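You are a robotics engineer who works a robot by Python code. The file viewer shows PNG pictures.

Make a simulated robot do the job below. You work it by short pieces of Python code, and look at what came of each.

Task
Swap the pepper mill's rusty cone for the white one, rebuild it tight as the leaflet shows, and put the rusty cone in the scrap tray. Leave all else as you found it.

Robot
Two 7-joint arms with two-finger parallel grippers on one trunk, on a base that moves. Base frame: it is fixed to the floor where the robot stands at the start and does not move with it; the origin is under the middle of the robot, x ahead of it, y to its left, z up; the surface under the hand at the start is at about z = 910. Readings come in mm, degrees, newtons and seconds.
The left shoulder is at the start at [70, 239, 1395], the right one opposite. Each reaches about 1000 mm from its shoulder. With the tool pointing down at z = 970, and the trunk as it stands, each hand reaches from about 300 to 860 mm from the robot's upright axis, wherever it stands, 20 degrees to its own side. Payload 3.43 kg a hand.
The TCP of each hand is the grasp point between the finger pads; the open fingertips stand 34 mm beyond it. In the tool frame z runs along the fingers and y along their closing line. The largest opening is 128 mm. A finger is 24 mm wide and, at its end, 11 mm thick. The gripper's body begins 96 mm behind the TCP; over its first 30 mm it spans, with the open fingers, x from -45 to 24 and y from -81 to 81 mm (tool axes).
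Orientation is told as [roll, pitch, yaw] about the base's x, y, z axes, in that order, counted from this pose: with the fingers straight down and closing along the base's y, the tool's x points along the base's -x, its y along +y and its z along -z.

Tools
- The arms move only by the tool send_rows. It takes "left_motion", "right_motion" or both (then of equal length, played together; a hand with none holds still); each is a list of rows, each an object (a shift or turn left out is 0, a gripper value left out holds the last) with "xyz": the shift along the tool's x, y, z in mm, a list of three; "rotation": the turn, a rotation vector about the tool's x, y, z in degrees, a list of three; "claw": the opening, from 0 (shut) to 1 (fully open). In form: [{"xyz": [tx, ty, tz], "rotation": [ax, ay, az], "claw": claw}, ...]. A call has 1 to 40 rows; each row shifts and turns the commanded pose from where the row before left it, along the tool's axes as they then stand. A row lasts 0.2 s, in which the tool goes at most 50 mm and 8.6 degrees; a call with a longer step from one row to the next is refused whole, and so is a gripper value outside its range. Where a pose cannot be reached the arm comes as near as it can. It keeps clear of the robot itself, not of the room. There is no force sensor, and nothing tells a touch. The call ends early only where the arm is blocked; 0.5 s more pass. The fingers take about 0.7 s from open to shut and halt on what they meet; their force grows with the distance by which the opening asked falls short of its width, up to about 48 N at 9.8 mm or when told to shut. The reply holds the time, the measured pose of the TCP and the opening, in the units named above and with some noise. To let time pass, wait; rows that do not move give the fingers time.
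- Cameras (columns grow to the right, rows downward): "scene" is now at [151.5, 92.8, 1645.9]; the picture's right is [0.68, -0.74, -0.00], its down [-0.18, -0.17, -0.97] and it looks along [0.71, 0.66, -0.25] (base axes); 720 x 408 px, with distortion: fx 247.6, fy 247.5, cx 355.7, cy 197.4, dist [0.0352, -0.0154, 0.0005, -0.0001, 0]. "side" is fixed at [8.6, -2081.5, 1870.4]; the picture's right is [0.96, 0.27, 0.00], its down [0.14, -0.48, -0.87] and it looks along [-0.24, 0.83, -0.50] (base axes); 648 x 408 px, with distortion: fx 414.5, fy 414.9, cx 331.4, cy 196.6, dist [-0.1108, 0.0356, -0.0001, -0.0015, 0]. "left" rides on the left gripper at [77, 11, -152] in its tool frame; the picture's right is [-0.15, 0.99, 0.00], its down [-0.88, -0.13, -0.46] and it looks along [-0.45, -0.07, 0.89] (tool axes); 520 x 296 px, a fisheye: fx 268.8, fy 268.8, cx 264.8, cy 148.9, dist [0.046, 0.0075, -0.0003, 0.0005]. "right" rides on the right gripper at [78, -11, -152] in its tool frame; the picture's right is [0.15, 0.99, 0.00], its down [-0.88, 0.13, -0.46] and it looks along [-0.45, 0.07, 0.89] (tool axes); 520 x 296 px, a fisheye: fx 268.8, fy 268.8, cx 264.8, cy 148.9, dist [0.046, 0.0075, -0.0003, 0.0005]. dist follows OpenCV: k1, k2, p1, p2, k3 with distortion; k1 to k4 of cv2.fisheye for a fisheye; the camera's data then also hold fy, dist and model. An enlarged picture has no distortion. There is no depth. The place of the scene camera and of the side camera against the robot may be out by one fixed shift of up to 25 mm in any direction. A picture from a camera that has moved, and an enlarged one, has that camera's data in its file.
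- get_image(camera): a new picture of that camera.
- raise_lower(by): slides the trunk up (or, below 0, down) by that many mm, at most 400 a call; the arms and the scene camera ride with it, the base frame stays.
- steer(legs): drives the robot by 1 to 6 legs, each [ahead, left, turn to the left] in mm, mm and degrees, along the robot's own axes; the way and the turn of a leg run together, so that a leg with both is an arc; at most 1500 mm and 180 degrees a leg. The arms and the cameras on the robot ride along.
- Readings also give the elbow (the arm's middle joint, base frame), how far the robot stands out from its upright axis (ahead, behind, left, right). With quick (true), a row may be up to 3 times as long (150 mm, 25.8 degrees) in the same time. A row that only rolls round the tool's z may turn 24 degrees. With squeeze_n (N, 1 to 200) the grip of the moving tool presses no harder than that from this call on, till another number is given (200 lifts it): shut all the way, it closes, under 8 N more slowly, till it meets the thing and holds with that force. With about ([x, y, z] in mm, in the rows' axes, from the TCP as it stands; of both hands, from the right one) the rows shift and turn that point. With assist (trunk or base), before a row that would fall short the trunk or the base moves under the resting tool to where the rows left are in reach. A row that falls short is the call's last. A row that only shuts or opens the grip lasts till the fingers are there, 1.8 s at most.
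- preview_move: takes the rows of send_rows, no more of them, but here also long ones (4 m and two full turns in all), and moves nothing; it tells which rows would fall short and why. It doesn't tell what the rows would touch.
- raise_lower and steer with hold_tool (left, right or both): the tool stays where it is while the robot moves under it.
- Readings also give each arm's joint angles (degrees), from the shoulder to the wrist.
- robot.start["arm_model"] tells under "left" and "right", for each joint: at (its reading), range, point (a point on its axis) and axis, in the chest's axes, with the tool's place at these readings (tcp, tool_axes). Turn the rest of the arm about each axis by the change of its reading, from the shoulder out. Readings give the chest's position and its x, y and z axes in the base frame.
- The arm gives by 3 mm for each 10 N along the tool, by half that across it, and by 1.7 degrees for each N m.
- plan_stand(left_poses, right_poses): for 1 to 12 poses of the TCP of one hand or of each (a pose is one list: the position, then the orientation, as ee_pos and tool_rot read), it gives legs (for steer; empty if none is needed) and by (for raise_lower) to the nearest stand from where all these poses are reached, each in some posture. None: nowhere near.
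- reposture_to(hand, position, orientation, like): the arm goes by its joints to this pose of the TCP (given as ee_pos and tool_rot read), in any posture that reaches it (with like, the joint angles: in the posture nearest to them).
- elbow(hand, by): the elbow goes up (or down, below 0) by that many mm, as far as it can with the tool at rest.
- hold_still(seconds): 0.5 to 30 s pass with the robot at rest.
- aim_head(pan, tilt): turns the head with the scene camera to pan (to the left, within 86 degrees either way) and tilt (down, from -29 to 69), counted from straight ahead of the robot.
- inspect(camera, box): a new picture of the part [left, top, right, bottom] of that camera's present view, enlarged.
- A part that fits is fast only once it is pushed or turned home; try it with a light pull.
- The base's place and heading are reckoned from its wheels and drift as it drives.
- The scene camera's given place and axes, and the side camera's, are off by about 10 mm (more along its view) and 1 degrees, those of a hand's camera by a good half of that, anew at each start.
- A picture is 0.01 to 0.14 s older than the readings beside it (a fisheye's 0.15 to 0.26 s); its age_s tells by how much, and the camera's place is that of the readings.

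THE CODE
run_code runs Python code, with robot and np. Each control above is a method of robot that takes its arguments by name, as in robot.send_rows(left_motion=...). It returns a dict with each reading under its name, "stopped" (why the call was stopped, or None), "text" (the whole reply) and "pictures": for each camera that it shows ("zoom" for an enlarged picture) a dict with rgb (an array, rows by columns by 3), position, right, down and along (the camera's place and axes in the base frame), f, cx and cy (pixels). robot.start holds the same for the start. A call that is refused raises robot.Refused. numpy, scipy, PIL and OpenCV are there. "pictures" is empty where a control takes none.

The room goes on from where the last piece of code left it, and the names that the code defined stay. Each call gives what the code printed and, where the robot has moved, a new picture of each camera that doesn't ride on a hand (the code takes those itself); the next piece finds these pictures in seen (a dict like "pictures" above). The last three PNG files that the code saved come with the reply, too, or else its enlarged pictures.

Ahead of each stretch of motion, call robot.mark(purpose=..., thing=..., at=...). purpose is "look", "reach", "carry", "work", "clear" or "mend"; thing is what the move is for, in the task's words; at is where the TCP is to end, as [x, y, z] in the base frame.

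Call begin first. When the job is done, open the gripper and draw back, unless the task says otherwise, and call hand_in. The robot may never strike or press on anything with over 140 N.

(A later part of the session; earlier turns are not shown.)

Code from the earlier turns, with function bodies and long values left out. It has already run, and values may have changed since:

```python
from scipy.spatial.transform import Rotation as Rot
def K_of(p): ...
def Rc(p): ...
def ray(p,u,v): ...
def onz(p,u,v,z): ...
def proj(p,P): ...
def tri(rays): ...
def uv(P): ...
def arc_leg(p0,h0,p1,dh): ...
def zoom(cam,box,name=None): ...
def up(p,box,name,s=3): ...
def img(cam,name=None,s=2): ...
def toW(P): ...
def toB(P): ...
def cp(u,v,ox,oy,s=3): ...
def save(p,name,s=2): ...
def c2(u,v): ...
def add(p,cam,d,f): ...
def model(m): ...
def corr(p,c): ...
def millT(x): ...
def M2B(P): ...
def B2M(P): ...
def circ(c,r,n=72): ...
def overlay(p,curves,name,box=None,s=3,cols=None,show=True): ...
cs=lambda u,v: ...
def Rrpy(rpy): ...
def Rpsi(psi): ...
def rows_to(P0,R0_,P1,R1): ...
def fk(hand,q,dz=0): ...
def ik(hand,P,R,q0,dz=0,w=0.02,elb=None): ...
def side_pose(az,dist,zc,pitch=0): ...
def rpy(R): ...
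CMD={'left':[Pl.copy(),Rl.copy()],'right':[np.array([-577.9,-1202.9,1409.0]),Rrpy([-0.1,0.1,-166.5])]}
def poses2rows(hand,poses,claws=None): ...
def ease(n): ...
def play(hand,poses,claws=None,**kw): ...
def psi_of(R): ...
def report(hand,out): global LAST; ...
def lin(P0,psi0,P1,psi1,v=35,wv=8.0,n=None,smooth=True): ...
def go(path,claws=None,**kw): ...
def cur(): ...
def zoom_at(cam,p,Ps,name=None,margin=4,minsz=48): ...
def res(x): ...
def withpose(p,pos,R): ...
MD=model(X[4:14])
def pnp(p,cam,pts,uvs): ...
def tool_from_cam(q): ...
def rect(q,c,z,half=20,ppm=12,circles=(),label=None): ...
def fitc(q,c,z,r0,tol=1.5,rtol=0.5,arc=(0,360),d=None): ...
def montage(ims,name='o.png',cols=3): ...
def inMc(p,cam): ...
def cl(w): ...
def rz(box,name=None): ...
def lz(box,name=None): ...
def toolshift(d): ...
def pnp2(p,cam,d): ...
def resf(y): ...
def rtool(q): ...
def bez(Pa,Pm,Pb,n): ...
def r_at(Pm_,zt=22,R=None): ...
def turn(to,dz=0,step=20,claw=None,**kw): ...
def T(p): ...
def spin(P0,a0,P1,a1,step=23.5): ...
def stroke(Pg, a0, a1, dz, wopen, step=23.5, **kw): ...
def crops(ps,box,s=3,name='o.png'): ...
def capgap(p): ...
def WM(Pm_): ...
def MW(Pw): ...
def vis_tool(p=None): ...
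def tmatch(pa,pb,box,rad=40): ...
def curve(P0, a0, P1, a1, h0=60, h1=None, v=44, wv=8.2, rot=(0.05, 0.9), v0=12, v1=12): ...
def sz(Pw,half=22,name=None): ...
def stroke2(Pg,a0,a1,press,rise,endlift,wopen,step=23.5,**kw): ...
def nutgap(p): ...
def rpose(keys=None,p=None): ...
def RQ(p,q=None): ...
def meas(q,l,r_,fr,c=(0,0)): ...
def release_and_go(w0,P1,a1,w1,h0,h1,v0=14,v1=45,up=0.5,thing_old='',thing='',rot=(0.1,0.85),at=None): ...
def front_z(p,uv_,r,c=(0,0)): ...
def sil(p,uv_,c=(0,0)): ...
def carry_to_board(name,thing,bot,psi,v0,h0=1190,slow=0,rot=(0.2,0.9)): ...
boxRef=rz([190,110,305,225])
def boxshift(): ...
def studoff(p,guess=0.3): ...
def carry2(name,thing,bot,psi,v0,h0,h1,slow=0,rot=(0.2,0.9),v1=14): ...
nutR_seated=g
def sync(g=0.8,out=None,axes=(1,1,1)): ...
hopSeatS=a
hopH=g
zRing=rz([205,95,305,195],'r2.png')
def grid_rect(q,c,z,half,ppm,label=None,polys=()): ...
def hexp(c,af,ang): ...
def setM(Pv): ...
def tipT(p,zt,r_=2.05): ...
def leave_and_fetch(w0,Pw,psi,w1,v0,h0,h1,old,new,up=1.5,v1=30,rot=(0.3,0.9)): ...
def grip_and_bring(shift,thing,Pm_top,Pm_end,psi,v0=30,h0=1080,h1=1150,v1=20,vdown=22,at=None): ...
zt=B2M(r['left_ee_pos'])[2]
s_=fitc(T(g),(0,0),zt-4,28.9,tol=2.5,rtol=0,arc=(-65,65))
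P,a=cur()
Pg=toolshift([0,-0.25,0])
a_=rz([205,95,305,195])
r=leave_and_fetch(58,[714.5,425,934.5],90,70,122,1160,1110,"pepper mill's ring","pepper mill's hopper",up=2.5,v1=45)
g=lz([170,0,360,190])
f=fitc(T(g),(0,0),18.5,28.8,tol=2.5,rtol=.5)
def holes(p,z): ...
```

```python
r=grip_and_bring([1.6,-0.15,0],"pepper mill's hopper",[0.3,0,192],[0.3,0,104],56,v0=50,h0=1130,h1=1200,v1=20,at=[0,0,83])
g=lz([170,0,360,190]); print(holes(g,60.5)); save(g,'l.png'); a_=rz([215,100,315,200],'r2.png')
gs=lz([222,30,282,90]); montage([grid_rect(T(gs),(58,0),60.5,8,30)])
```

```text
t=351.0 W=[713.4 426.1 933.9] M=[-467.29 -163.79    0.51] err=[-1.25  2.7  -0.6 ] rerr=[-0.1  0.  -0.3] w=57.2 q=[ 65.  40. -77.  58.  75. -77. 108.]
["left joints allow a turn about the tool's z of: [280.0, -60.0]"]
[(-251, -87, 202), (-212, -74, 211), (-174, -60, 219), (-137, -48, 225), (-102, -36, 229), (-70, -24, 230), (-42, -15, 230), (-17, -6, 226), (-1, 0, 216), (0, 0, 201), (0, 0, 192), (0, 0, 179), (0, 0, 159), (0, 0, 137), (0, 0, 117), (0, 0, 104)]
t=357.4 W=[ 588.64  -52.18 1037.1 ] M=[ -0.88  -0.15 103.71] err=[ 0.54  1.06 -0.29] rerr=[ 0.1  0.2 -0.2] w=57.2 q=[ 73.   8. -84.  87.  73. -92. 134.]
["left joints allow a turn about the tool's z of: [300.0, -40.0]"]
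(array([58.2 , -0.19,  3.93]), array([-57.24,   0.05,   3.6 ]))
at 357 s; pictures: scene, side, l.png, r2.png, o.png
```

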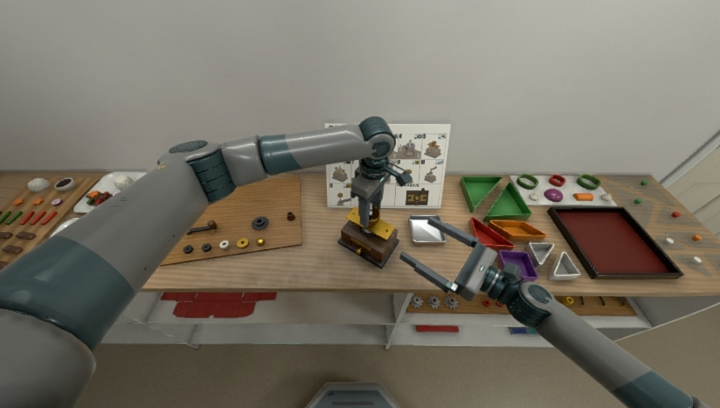

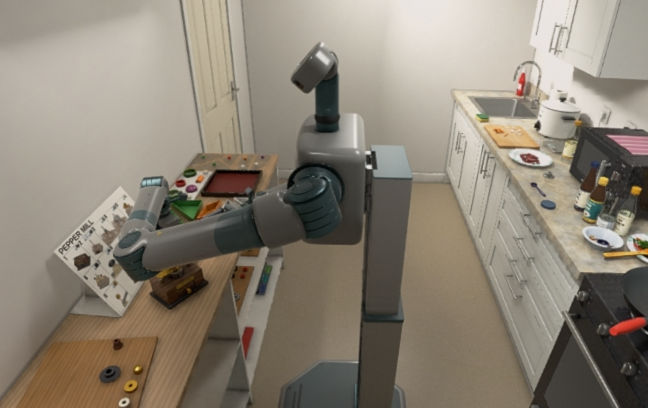

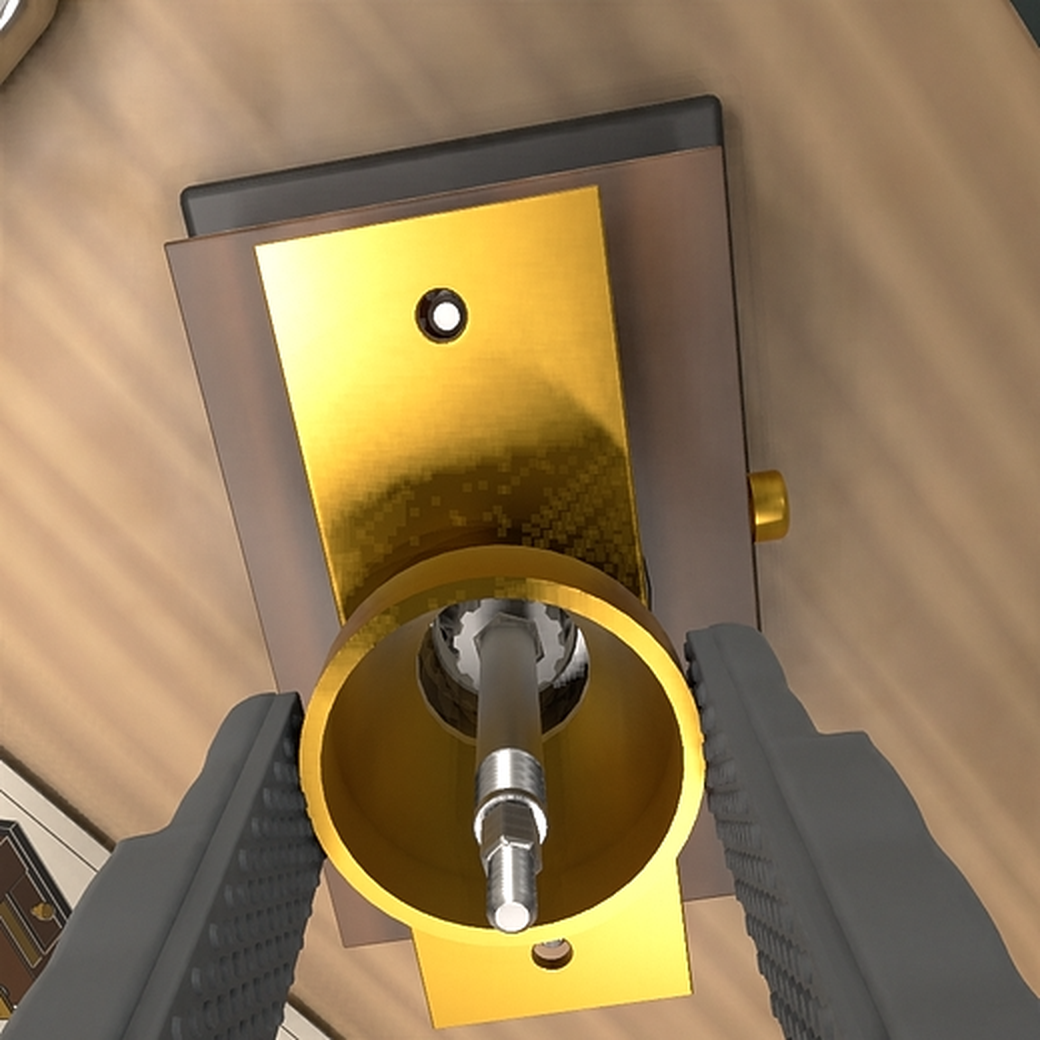

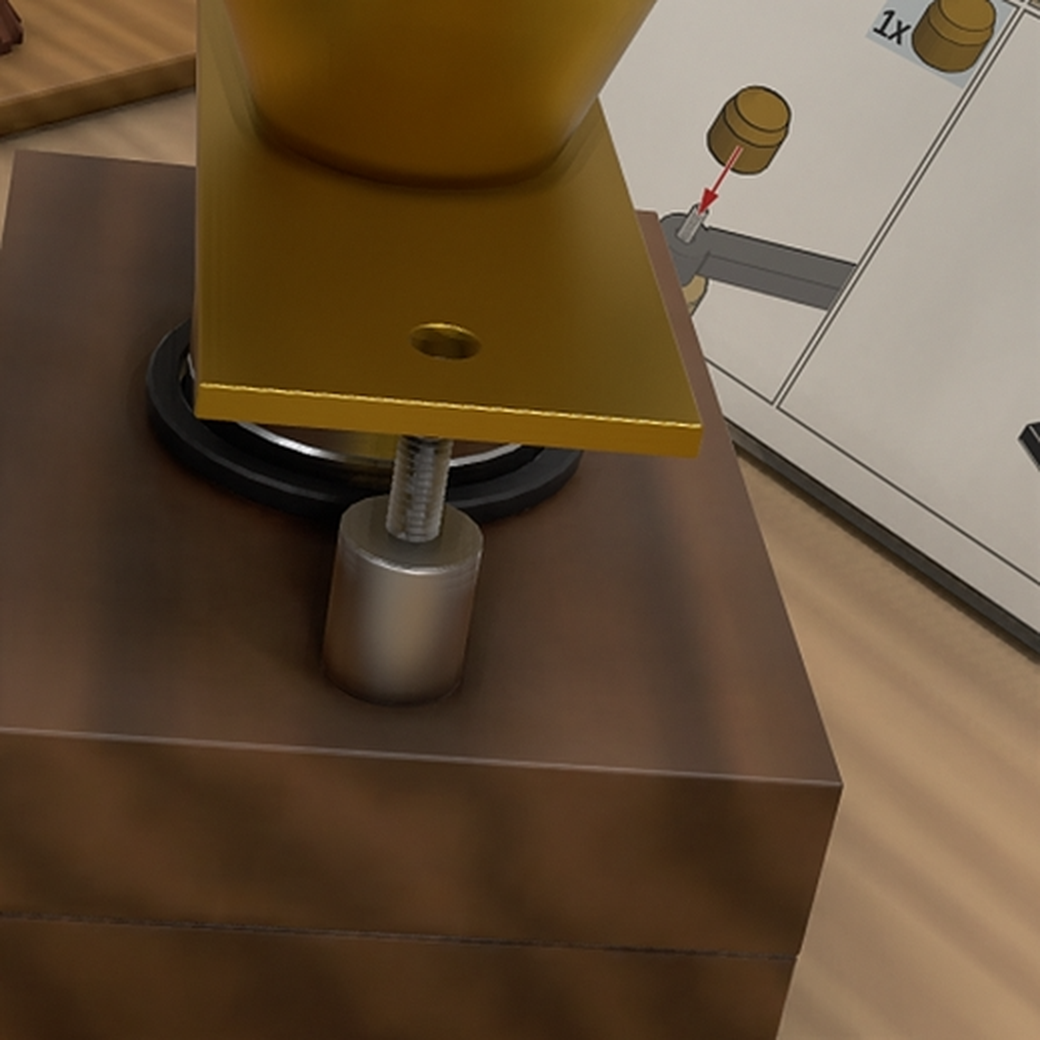

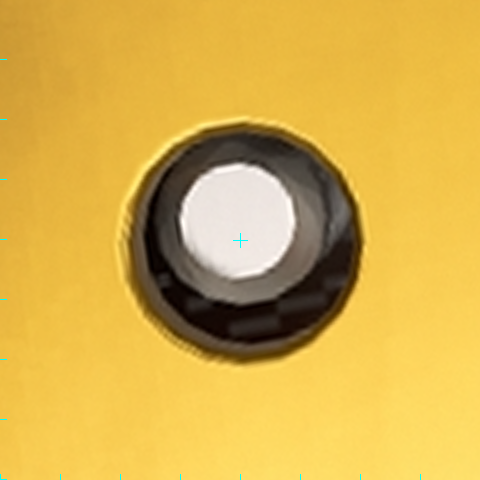

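```python
q,e=pnp2(g,'left',dict(boxBR=(164,244),boxFR=(722,146),boxBL=(342,947),studR=(446,316))); Pv,Rv=tool_from_cam(q); print(e,Pv,rpy(Rv))
st=[(np.array(MD[k])-Pv)@Rv for k in ('studR','studL')]; print(st)
h=holes(g,60.5); d=((st[0][:2]-h[0][:2])+(st[1][:2]-h[1][:2]))/2; dyaw=np.degrees(((st[0][1]-h[0][1])-(st[1][1]-h[1][1]))/116); print(d,dyaw)
P,a=cur(); Pg=toolshift([*np.clip(d,-1.5,1.5),0]); a2=a-float(np.clip(dyaw,-1,1))
r=go([(Pg-[0,0,z],a2) for z in (0.5,3,6,10,15,20,23.5)])
g=lz([170,0,360,190]); a_=rz([205,55,325,175]); montage([g['rgb'],a_['rgb'],hopSeatS['rgb']])
```

```text
0.2802692018948104 [  0.75  -0.48 102.93] [  -0.42   -0.15 -179.83]
[array([57.46,  0.18, 67.33]), array([-58.59,  -0.16,  67.64])]
[-1.05  0.08] 0.28633461795081205
t=359.0 W=[ 588.78  -52.01 1016.6 ] M=[-1.1  -0.12 83.21] err=[0.16 0.32 2.71] rerr=[0.2  0.4  0.01] w=57.2 q=[ 72.   8. -86.  86.  72. -90. 133.]
["left joints allow a turn about the tool's z of: [300.0, -40.0]"]
at 359 s; pictures: scene, side, o.png
```

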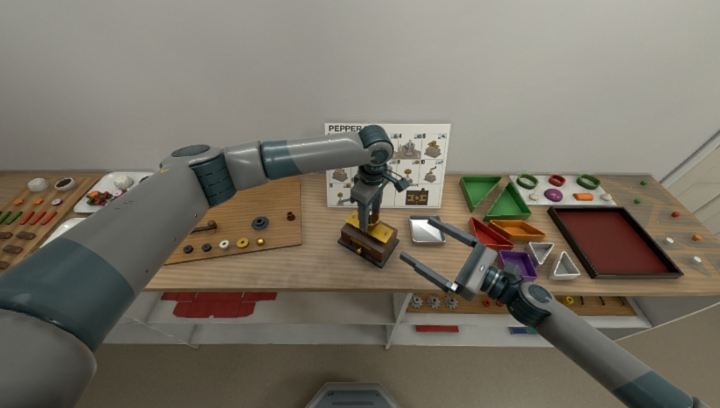

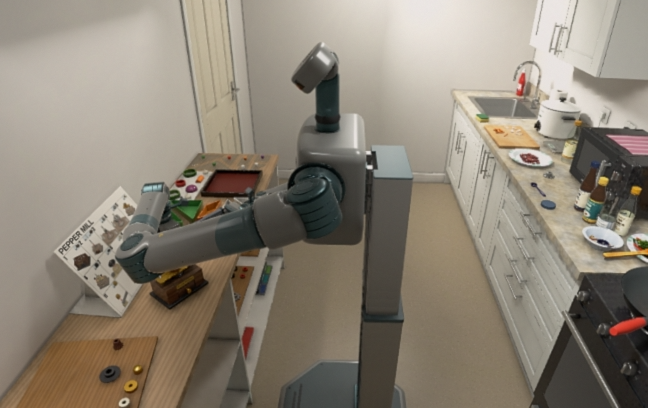

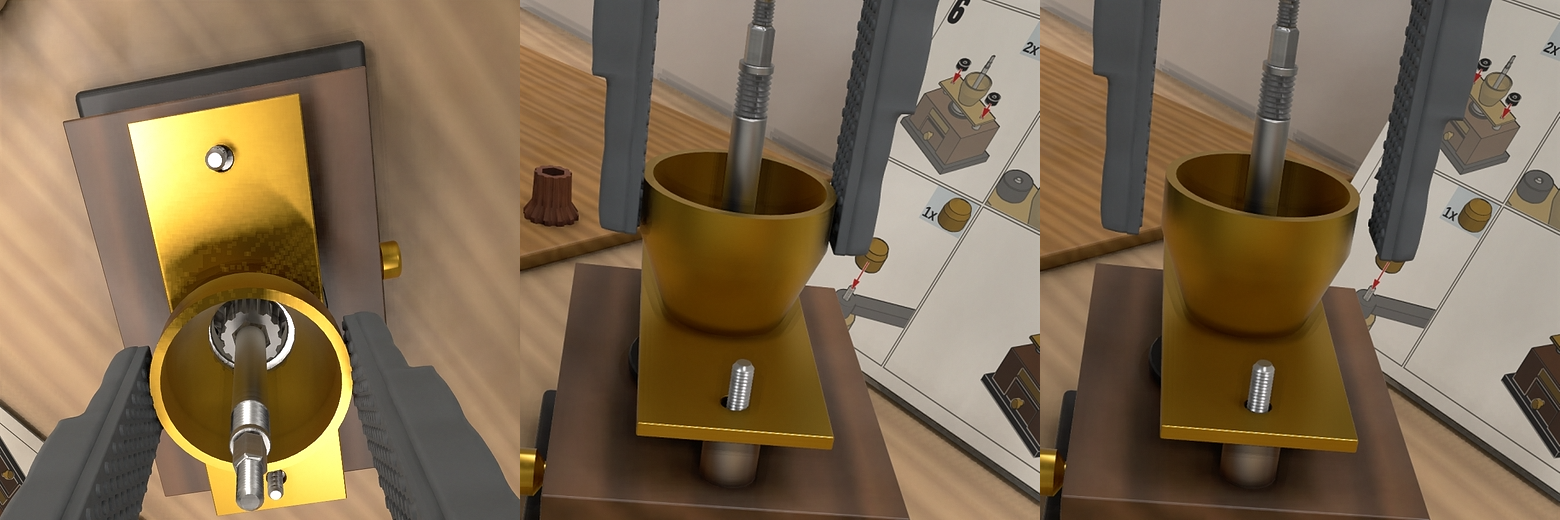

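```python
P,a=cur(); r=go([(M2B(B2M(P)+[0.4,0.35,2.7]),a+0.6)])
r=leave_and_fetch(70,[560.2,520.2,908.3],10,36,85,1160,1100,"pepper mill's hopper","pepper mill's right thumb nut",up=0,v1=25)
g=lz([205,75,315,185]); f=fitc(T(g),(0,0),27,3.95,tol=3.0,rtol=0,d=0.2); print(f,fitc(T(g),f,27,12.8,tol=1.0,rtol=0.4)); a_=rz([205,55,325,175])
montage([grid_rect(T(g),(0,0),27,20,13),a_['rgb'],hopSeatS['rgb']])
```

```text
t=359.5 W=[ 588.95  -52.15 1016.6 ] M=[-1.08  0.1  83.21] err=[0.26 0.71 0.01] rerr=[0.1  0.2  0.41] w=57.2 q=[ 72.   8. -86.  86.  72. -90. 133.]
["left joints allow a turn about the tool's z of: [300.0, -40.0]"]
t=360.1 W=[ 588.89  -50.28 1015.8 ] M=[-2.59 -1.   82.41] err=[ 0.2   2.57 -0.79] rerr=[-0.1   0.2   0.11] w=70.3 q=[ 72.   8. -86.  86.  72. -90. 133.]
["left joints allow a turn about the tool's z of: [300.0, -40.0]"]
t=366.3 W=[558.53 521.69 908.7 ] M=[-460.09 -345.64  -24.69] err=[-1.67  1.49  0.4 ] rerr=[-0.2  0.  -0.4] w=36.3 q=[ 60.  64. -85.  85.  78. -66.  34.]
["left joints allow a turn about the tool's z of: [200.0, -140.0]"]
[ 0.93 -2.71  3.95] [ 1.16 -2.64 12.8 ]
at 366 s; pictures: scene, side, o.png
```

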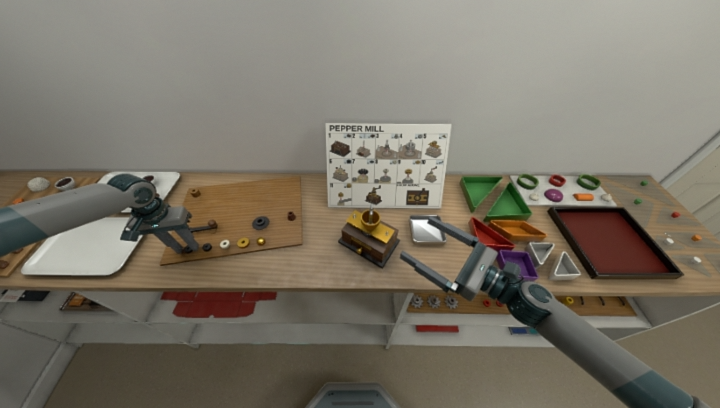

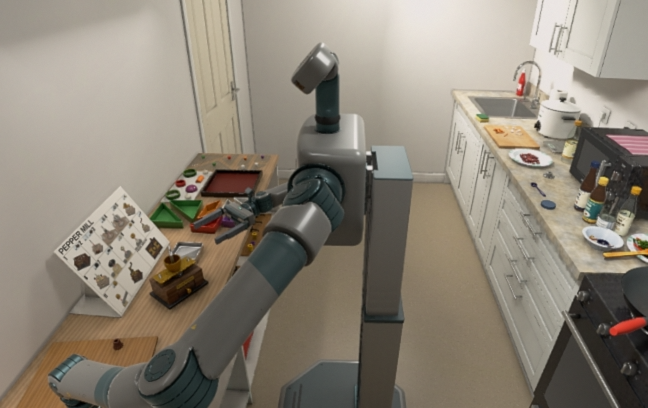

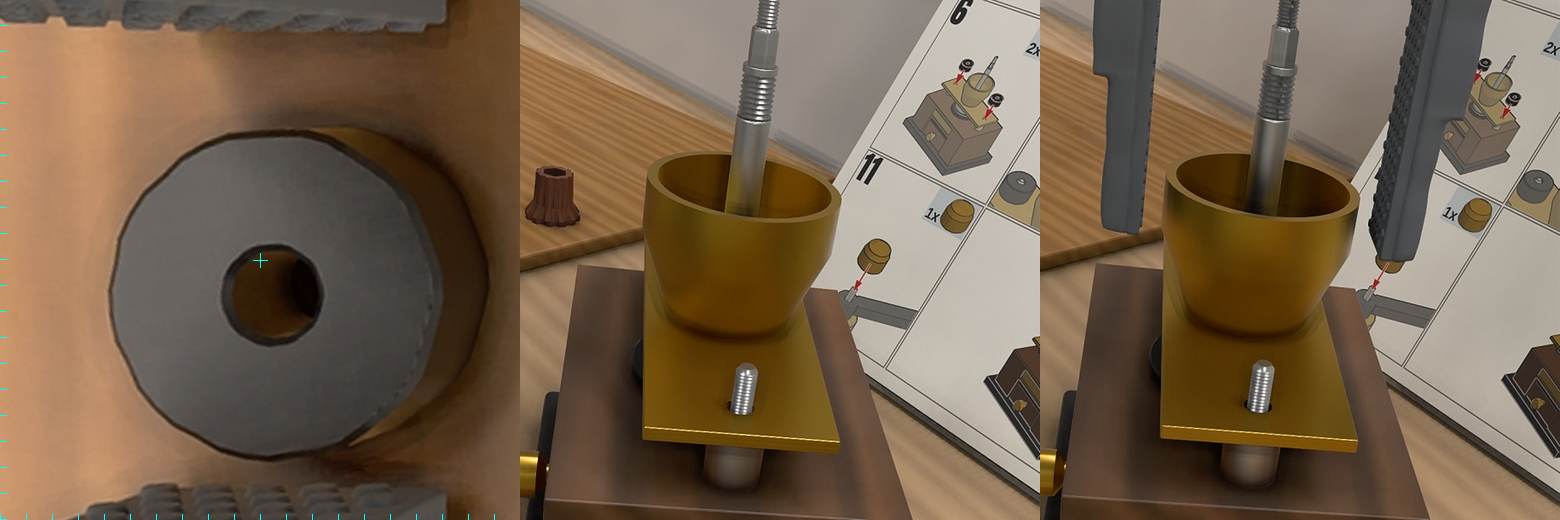

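```python
r=grip_and_bring([0.6,-2.5,1.0],"pepper mill's right thumb nut",[58.2,0,114],[58.2,0,114],84,v0=20,h0=1130,h1=1200,v1=50,at=[58,0,58.5])
def nut_in_hand(p,z=26.5): return fitc(T(p),(0,0),z,3.95,tol=2.0,rtol=0,d=0.2)
g=lz([215,70,305,160]); f=nut_in_hand(g); zt=B2M(r['left_ee_pos'])[2]-35.45; s_=fitc(T(g),(0,0),zt,2.05,tol=3,rtol=0); print(f,s_,fitc(T(g),f,26.5,12.8,tol=1.0,rtol=0.4))
a_=rz([215,60,325,170]); montage([g['rgb'],grid_rect(T(g),(0,0),zt,13,20),a_['rgb']])
```

```text
t=366.9 W=[558.53 518.71 908.1 ] M=[-457.61 -343.97  -25.29] err=[-1.51  1.08  0.8 ] rerr=[-0.1 -0.1  0.1] w=23.3 q=[ 60.  64. -85.  85.  78. -66.  34.]
["left joints allow a turn about the tool's z of: [200.0, -140.0]"]
[(-282, -226, 169), (-248, -203, 180), (-214, -180, 190), (-178, -157, 198), (-144, -134, 204), (-109, -111, 208), (-76, -89, 211), (-44, -68, 211), (-14, -48, 208), (14, -29, 203), (38, -13, 193), (55, -2, 177), (58, 0, 154), (58, 0, 136), (58, 0, 122), (58, 0, 114)]
t=373.3 W=[ 554.39 -100.17 1047.9 ] M=[ 58.05  -1.75 114.51] err=[-1.37  1.1   0.51] rerr=[ 0.1  0.1 -0.2] w=23.3 q=[ 73.   3. -85.  88.  73. -93. 168.]
["left joints allow a turn about the tool's z of: [340.0, -10.0]"]
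[ 0.47 -0.15  3.95] [2.37 1.52 2.05] [ 0.29  0.08 12.35]
at 373 s; pictures: scene, side, o.png
```

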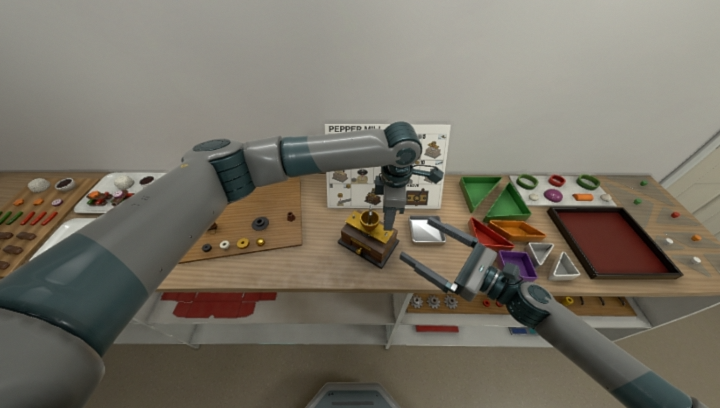

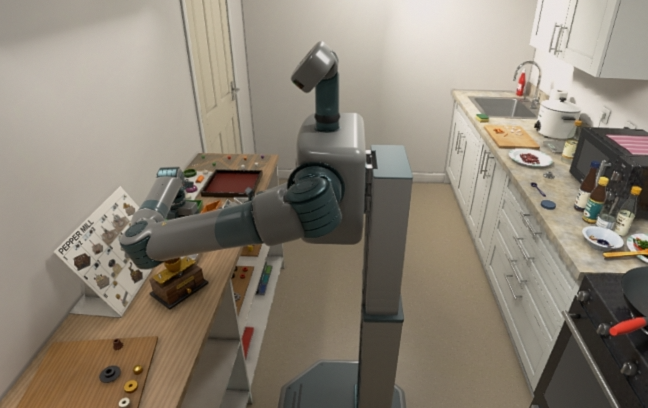

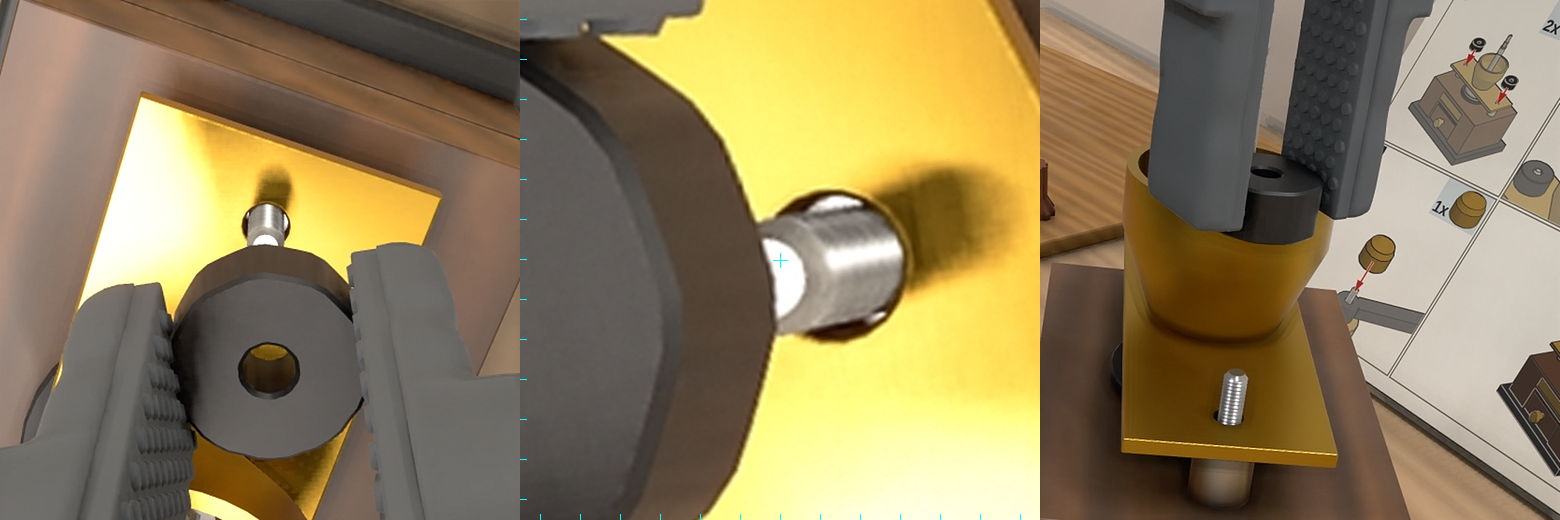

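```python
P,a=cur(); Pg=toolshift([-1.0,-0.75,0]); m=B2M(Pg)
r=go([(M2B([m[0],m[1],z]),a) for z in (108,96,84,76,72,68,64,61)])
g=lz([205,75,315,185]); so=studoff(g,1.2); print(so); a_=rz([225,100,305,180]); montage([grid_rect(T(g),(0,0),26.5,16,16),a_['rgb']])
```

```text
t=375.2 W=[ 554.78 -100.68  998.3 ] M=[58.26 -1.14 64.91] err=[-1.83 -0.32  3.91] rerr=[ 0.1  0.4 -0.2] w=23.3 q=[ 70.   3. -87.  85.  69. -89. 166.]
["left joints allow a turn about the tool's z of: [340.0, -20.0]"]
(array([ 0.65, -0.2 ,  3.95]), array([ 1.88, -0.  ,  2.05]), np.float64(2.86))
at 375 s; pictures: scene, side, o.png
```

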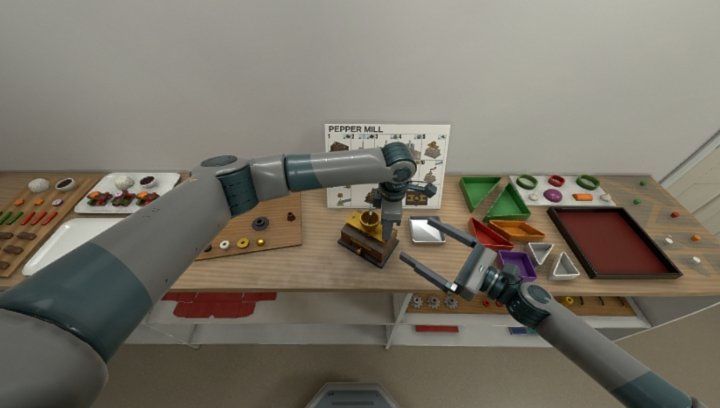

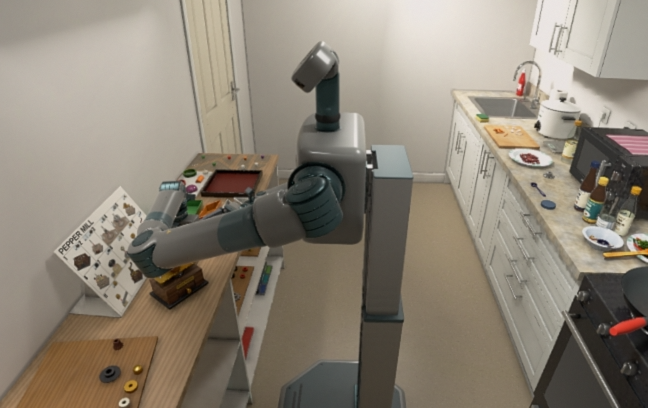

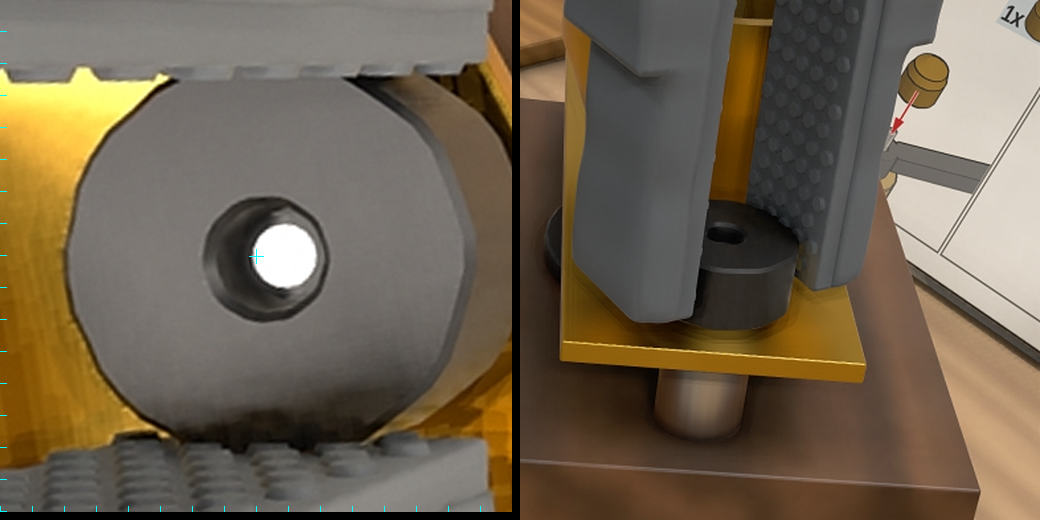

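```python
robot.mark(purpose="work",thing="pepper mill's right thumb nut",at=list(map(float,M2B([58,0,59]))))
P,a=cur(); ax=B2M(toolshift([0.5,0,0]))[:2]; ax=(ax+np.array([58.4,0.3]))/2; print(B2M(P),ax)
r=go(spin(P,a,M2B([*ax,61.0]),-246,22)); turned=330
p=lz([205,75,315,185]); pics=[g,p]; so=studoff(p,0.8); print(so,boxshift()); s0=so[2]
montage([rect(T(p),(0,0),26.5,15,10) for p in pics],cols=5)
```

```text
[56.97  0.19 61.  ] [57.9   0.36]
t=378.8 W=[ 555.93 -101.05  998.7 ] M=[57.93  0.02 65.31] err=[-0.3   0.17  4.31] rerr=[-0.1  0.1 -0.1] w=22.8 q=[  84.    1. -107.   85.   85.  -72. -160.]
["left joints allow a turn about the tool's z of: [10.0, -350.0]"]
(array([ 0.59, -0.2 ,  3.95]), array([ 1.44, -0.05,  2.05]), np.float64(1.99)) [array([-2. , 11.4], dtype=float32), array([-0.7, -1.2], dtype=float32), array([0.3, 0.2], dtype=float32)]
at 379 s; pictures: scene, side, o.png
```

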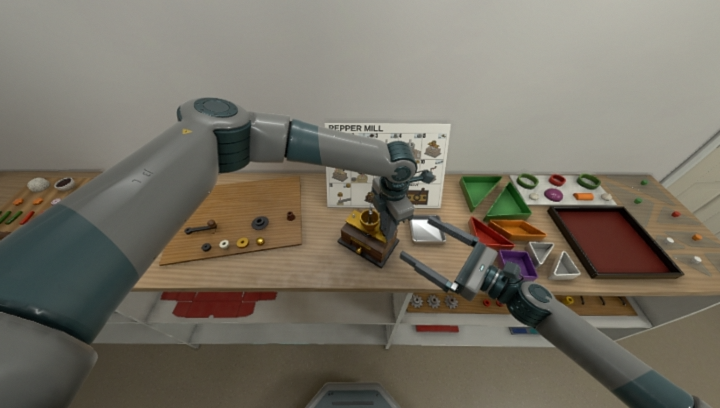

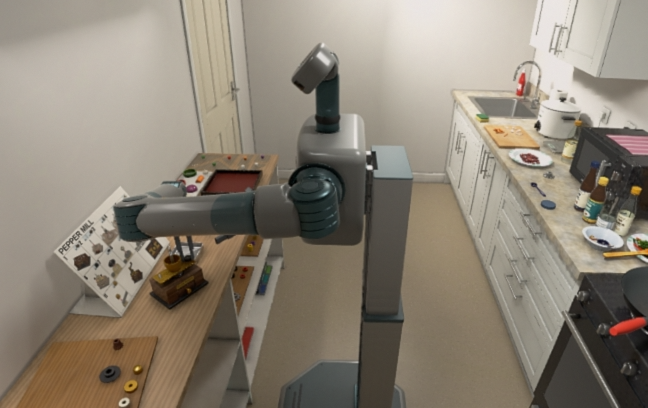

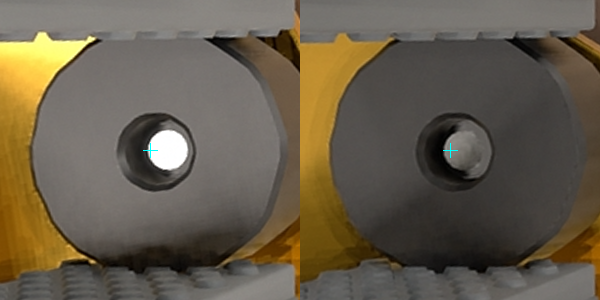

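```python
zc=61.0; pics=[pics[-1]]
for i in range(3):
    r=stroke(M2B([58.2,0.2,zc]),84,-246,-0.92,29.5); turned+=330; zc-=0.92
    p=lz([205,75,315,185]); pics.append(p); so=studoff(p,(s0-0.92)*0.43); print(so,round(so[2]-s0,2),turned,boxshift())
    if not -1.4<so[2]-s0<-0.5 or r['stopped']: break
    s0=so[2]
montage([rect(T(p),(0,0),26.5,15,10) for p in pics+[nutR_seated]],cols=5)
```

```text
t=386.9 W=[555.5  -99.82 994.  ] M=[57.14 -1.02 60.61] err=[-0.42  1.56  0.53] rerr=[-0.2 -0.2 -0. ] w=24.8 q=[  84.    1. -108.   85.   86.  -72. -161.]
["left joints allow a turn about the tool's z of: [10.0, -350.0]"]
(array([-0.16, -0.4 ,  3.95]), array([ 0.55, -0.33,  2.05]), np.float64(1.65)) -0.34 660 [array([-3.1, 24.8], dtype=float32), array([-1.1, -0.5], dtype=float32), array([0.3, 0.4], dtype=float32)]
at 387 s; pictures: scene, side, o.png
```

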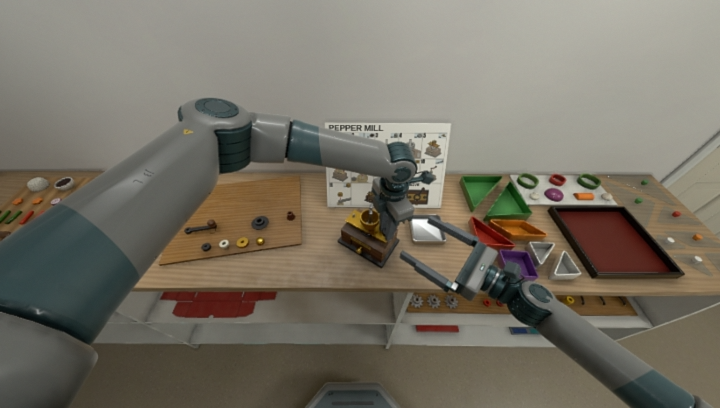

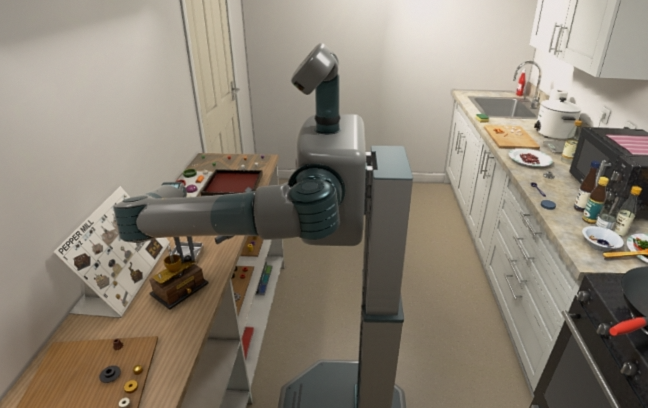

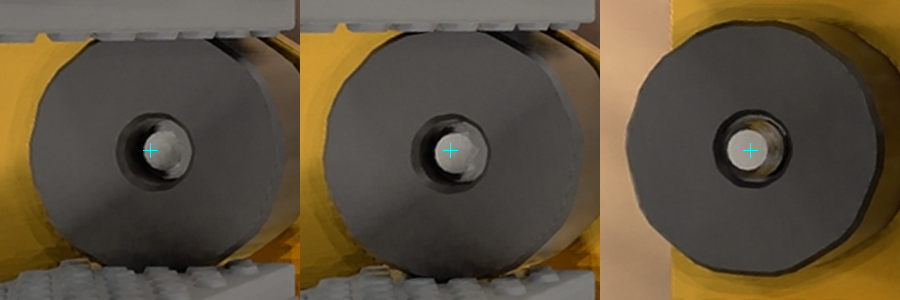

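```python
pics=[pics[-1]]
for i in range(2):
    r=stroke(M2B([58.2,0.2,zc+0.6]),84,-246,-0.92,29.5); turned+=330; zc-=0.92
    p=lz([205,75,315,185]); pics.append(p); print(turned,boxshift())
    if r['stopped']: break
a_=rz([190,110,305,225])
montage([rect(T(p),(0,0),26.5,6,40) for p in pics[1:]+[nutR_seated]],cols=3); montage([a_['rgb'],boxRef['rgb']],'o2.png')
```

```text
t=394.9 W=[ 557.06 -100.2   992.1 ] M=[56.59  0.48 58.71] err=[ 1.13  1.18 -1.05] rerr=[ 0.  -0.1  0.3] w=24.4 q=[  84.    1. -108.   84.   85.  -72. -161.]
["left joints allow a turn about the tool's z of: [10.0, -350.0]"]
990 [array([-1. , -0.4], dtype=float32), array([-1.2,  0. ], dtype=float32), array([-0. ,  0.6], dtype=float32)]
t=403.0 W=[554.87 -99.87 990.5 ] M=[57.54 -1.51 57.11] err=[-1.05  1.5  -1.73] rerr=[ 0.2 -0.1  0.2] w=22.9 q=[  84.    1. -108.   85.   85.  -72. -160.]
["left joints allow a turn about the tool's z of: [10.0, -350.0]"]
1320 [array([-2.2, 11.6], dtype=float32), array([-0.6, -0.8], dtype=float32), array([0.2, 0.2], dtype=float32)]
at 403 s; pictures: scene, side, o.png, o2.png
```

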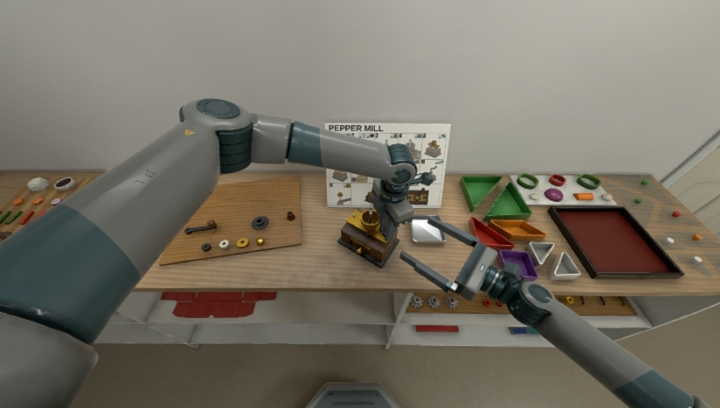

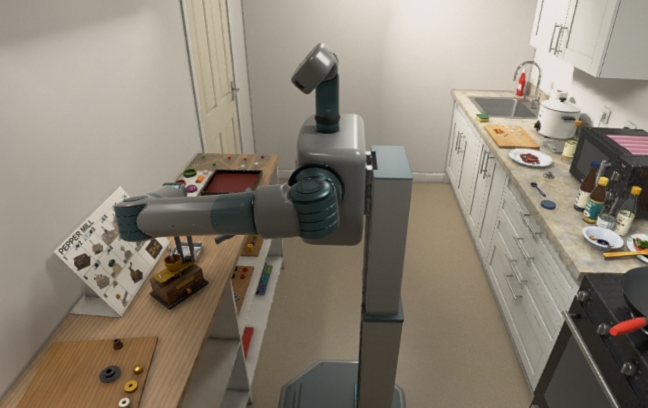

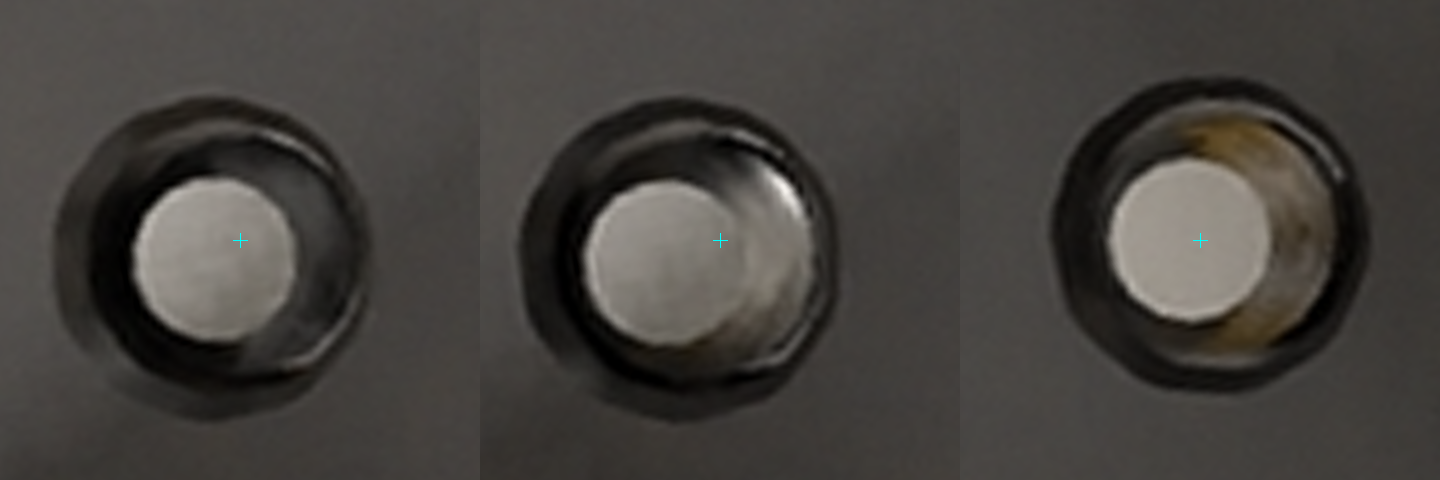

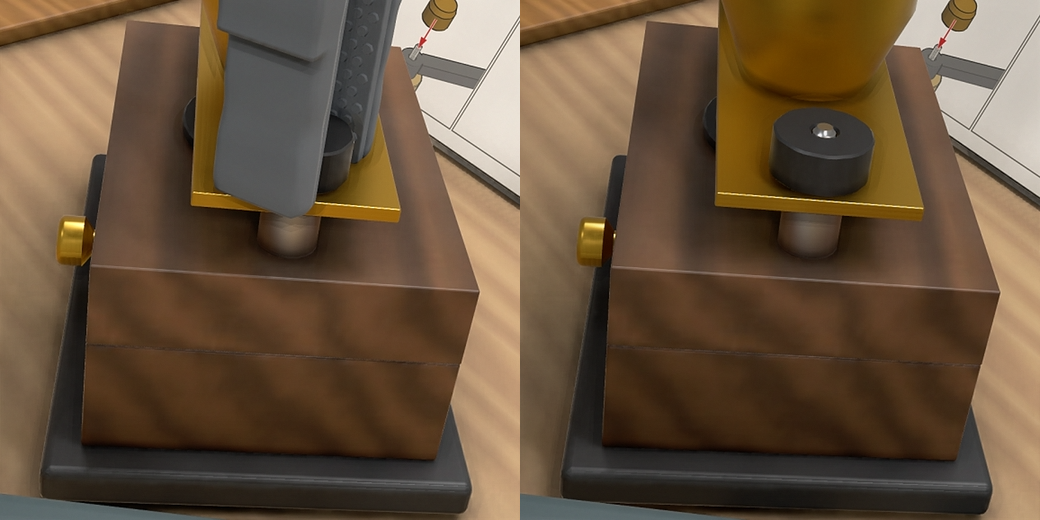

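```python
def boxshift():
    p=rz([190,110,305,225]); return np.array([np.round(tmatch(boxRef,p,b,14)[0],1) for b in [(50,210,100,270),(455,275,495,315),(112,12,138,36)]]).ravel()
def yawerr(out=None):
    out=out or LAST; return Rot.from_matrix(CMD['left'][1].T@Rrpy(out['left_tool_rot'])).as_rotvec(degrees=True)[2]
def polyang(p,z,r0,nfold,arc=(100,260)):
    q=T(p); f=fitc(q,(0,0),z,r0,tol=2,rtol=.3); return f
r=stroke(M2B([58.2,0.2,60.3]),-50,-140,-0.25,29.5); turned+=90
pics=[lz([205,75,315,185])]; print(yawerr(),boxshift())
for i in range(5):
    P,a=cur(); r=go([(P,a-7.5),(P-[0,0,.04],a-15)]); turned+=15
    pics.append(lz([205,75,315,185])); b=boxshift(); print(turned,round(yawerr(),2),b,r['left_gripper_width'])
    if abs(yawerr())>0.65 or np.abs(b[:4]).max()>3.5 or r['stopped']: break
montage([rect(T(p),(0,0),26.5,16,12) for p in pics],cols=3)
```

```text
t=407.6 W=[ 556.62 -100.3   991.1 ] M=[56.91  0.17 57.71] err=[ 0.7   1.08 -2.34] rerr=[ 0.1 -0.  -0.1] w=24.5 q=[  81.    1. -105.   84.   82.  -74.  -55.]
["left joints allow a turn about the tool's z of: [110.0, -230.0]"]
-0.09999997461519877 [-1.9 -0.6 -2.2 -0.7 -1.1  0.1]
t=408.5 W=[ 556.7  -100.42  991.1 ] M=[56.97  0.3  57.71] err=[ 0.77  0.96 -2.3 ] rerr=[ 0.1 -0.  -0.4] w=24.5 q=[  82.    1. -105.   84.   83.  -74.  -69.]
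["left joints allow a turn about the tool's z of: [100.0, -260.0]"]
1425 -0.4 [-1.3 -0.6 -1.9 -0.5 -0.6  0.4] 24.5
t=409.4 W=[ 556.77 -100.54  991.  ] M=[57.03  0.43 57.61] err=[ 0.84  0.84 -2.36] rerr=[ 0.1  0.1 -0.1] w=24.5 q=[  82.    1. -105.   84.   83.  -74.  -84.]
["left joints allow a turn about the tool's z of: [80.0, -260.0]"]
1440 -0.1 [-1.7 -0.9 -2.3 -1.3 -0.9  0.1] 24.5
t=410.3 W=[ 556.02 -100.67  991.  ] M=[57.56 -0.12 57.61] err=[ 0.09  0.71 -2.32] rerr=[ 0.   0.  -0.4] w=24.6 q=[  83.    1. -106.   85.   84.  -73.  -99.]
["left joints allow a turn about the tool's z of: [70.0, -290.0]"]
1455 -0.4 [-1.3 -1.2 -2.  -1.3 -0.8  0.1] 24.6
t=411.2 W=[ 556.13 -102.34  991.4 ] M=[58.88  0.9  58.01] err=[ 0.2  -0.96 -1.88] rerr=[-0.1  0.  -0.5] w=23.1 q=[  83.    1. -106.   85.   84.  -73. -114.]
["left joints allow a turn about the tool's z of: [50.0, -290.0]"]
1470 -0.5 [-0.8 -0.8 -1.7 -1.  -0.2  0.1] 23.1
t=412.1 W=[ 556.08 -102.12  991.4 ] M=[58.73  0.74 58.01] err=[ 0.15 -0.74 -1.84] rerr=[-0.2 -0.1 -0.9] w=23.1 q=[  83.    1. -107.   85.   85.  -72. -129.]
["left joints allow a turn about the tool's z of: [40.0, -320.0]"]
1485 -0.9 [-1.5  0.3 -2.6  0.4 -0.8  1.4] 23.1
at 412 s; pictures: scene, side, o.png
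```

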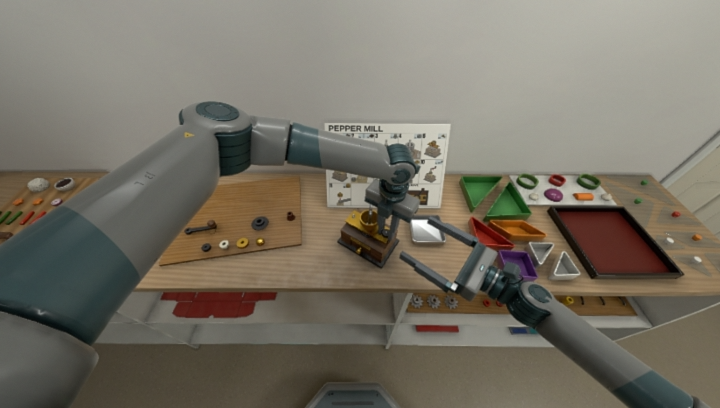

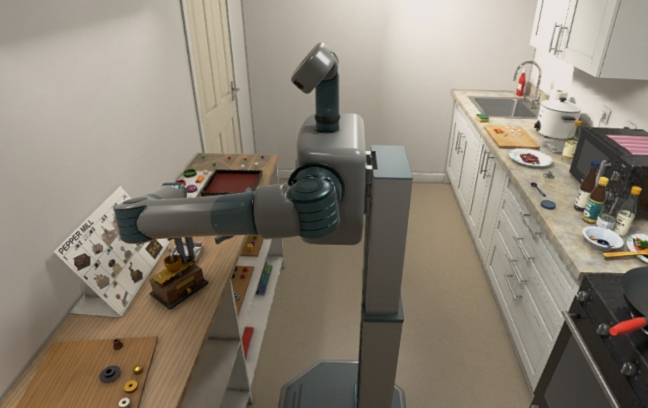

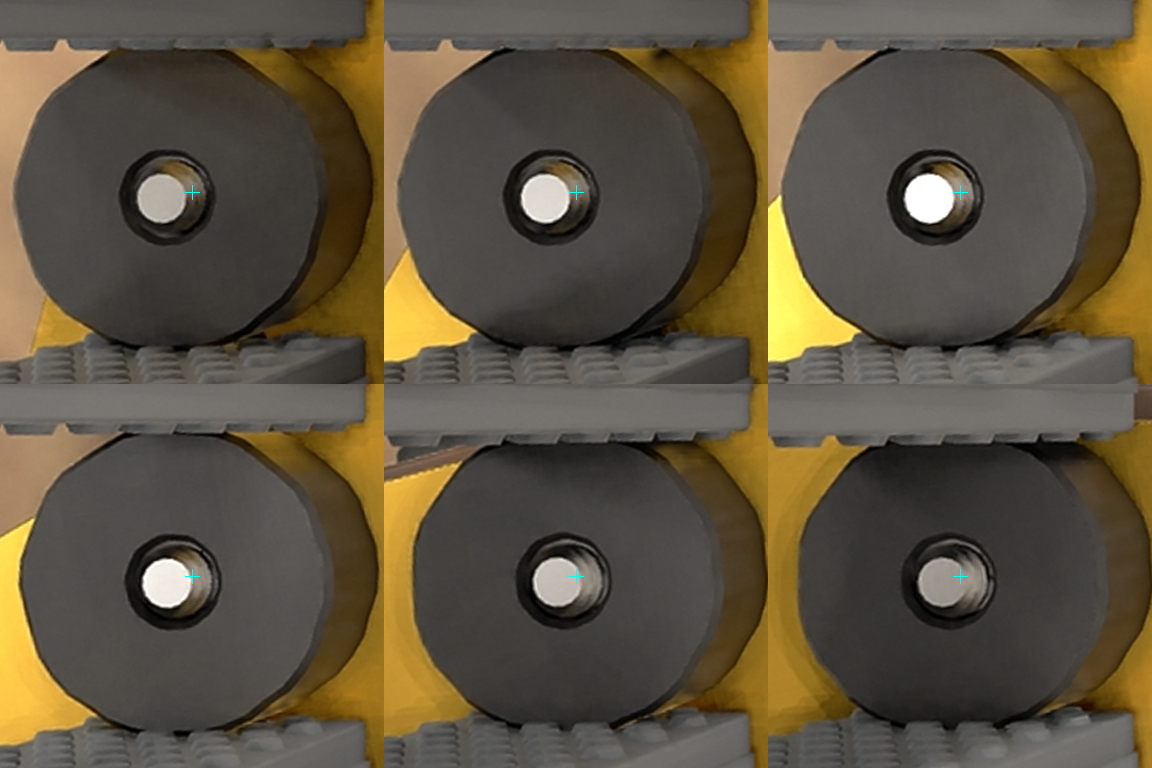

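```python
P,a=cur(); r=go([(P,a-6),(P,a-12)]); turned+=12
p=lz([205,75,315,185]); b=boxshift(); print(turned,round(yawerr(),2),b,r['left_gripper_width'],studoff(p,-.5))
montage([rect(T(x),(0,0),26.5,16,14) for x in pics[-2:]+[p]],cols=3)
```

```text
t=413.0 W=[ 555.96 -101.78  991.4 ] M=[58.52  0.45 58.01] err=[ 0.03 -0.4  -1.84] rerr=[-0.2 -0.1 -1.4] w=23.4 q=[  83.    1. -107.   85.   85.  -72. -140.]
["left joints allow a turn about the tool's z of: [30.0, -330.0]"]
1497 -1.4 [-0.7 -0.6 -1.6 -0.8 -0.   0.3] 23.4 (array([-0.77, -0.42,  3.95]), array([-1.11, -0.54,  2.05]), np.float64(-0.79))
at 413 s; pictures: scene, side, o.png
```

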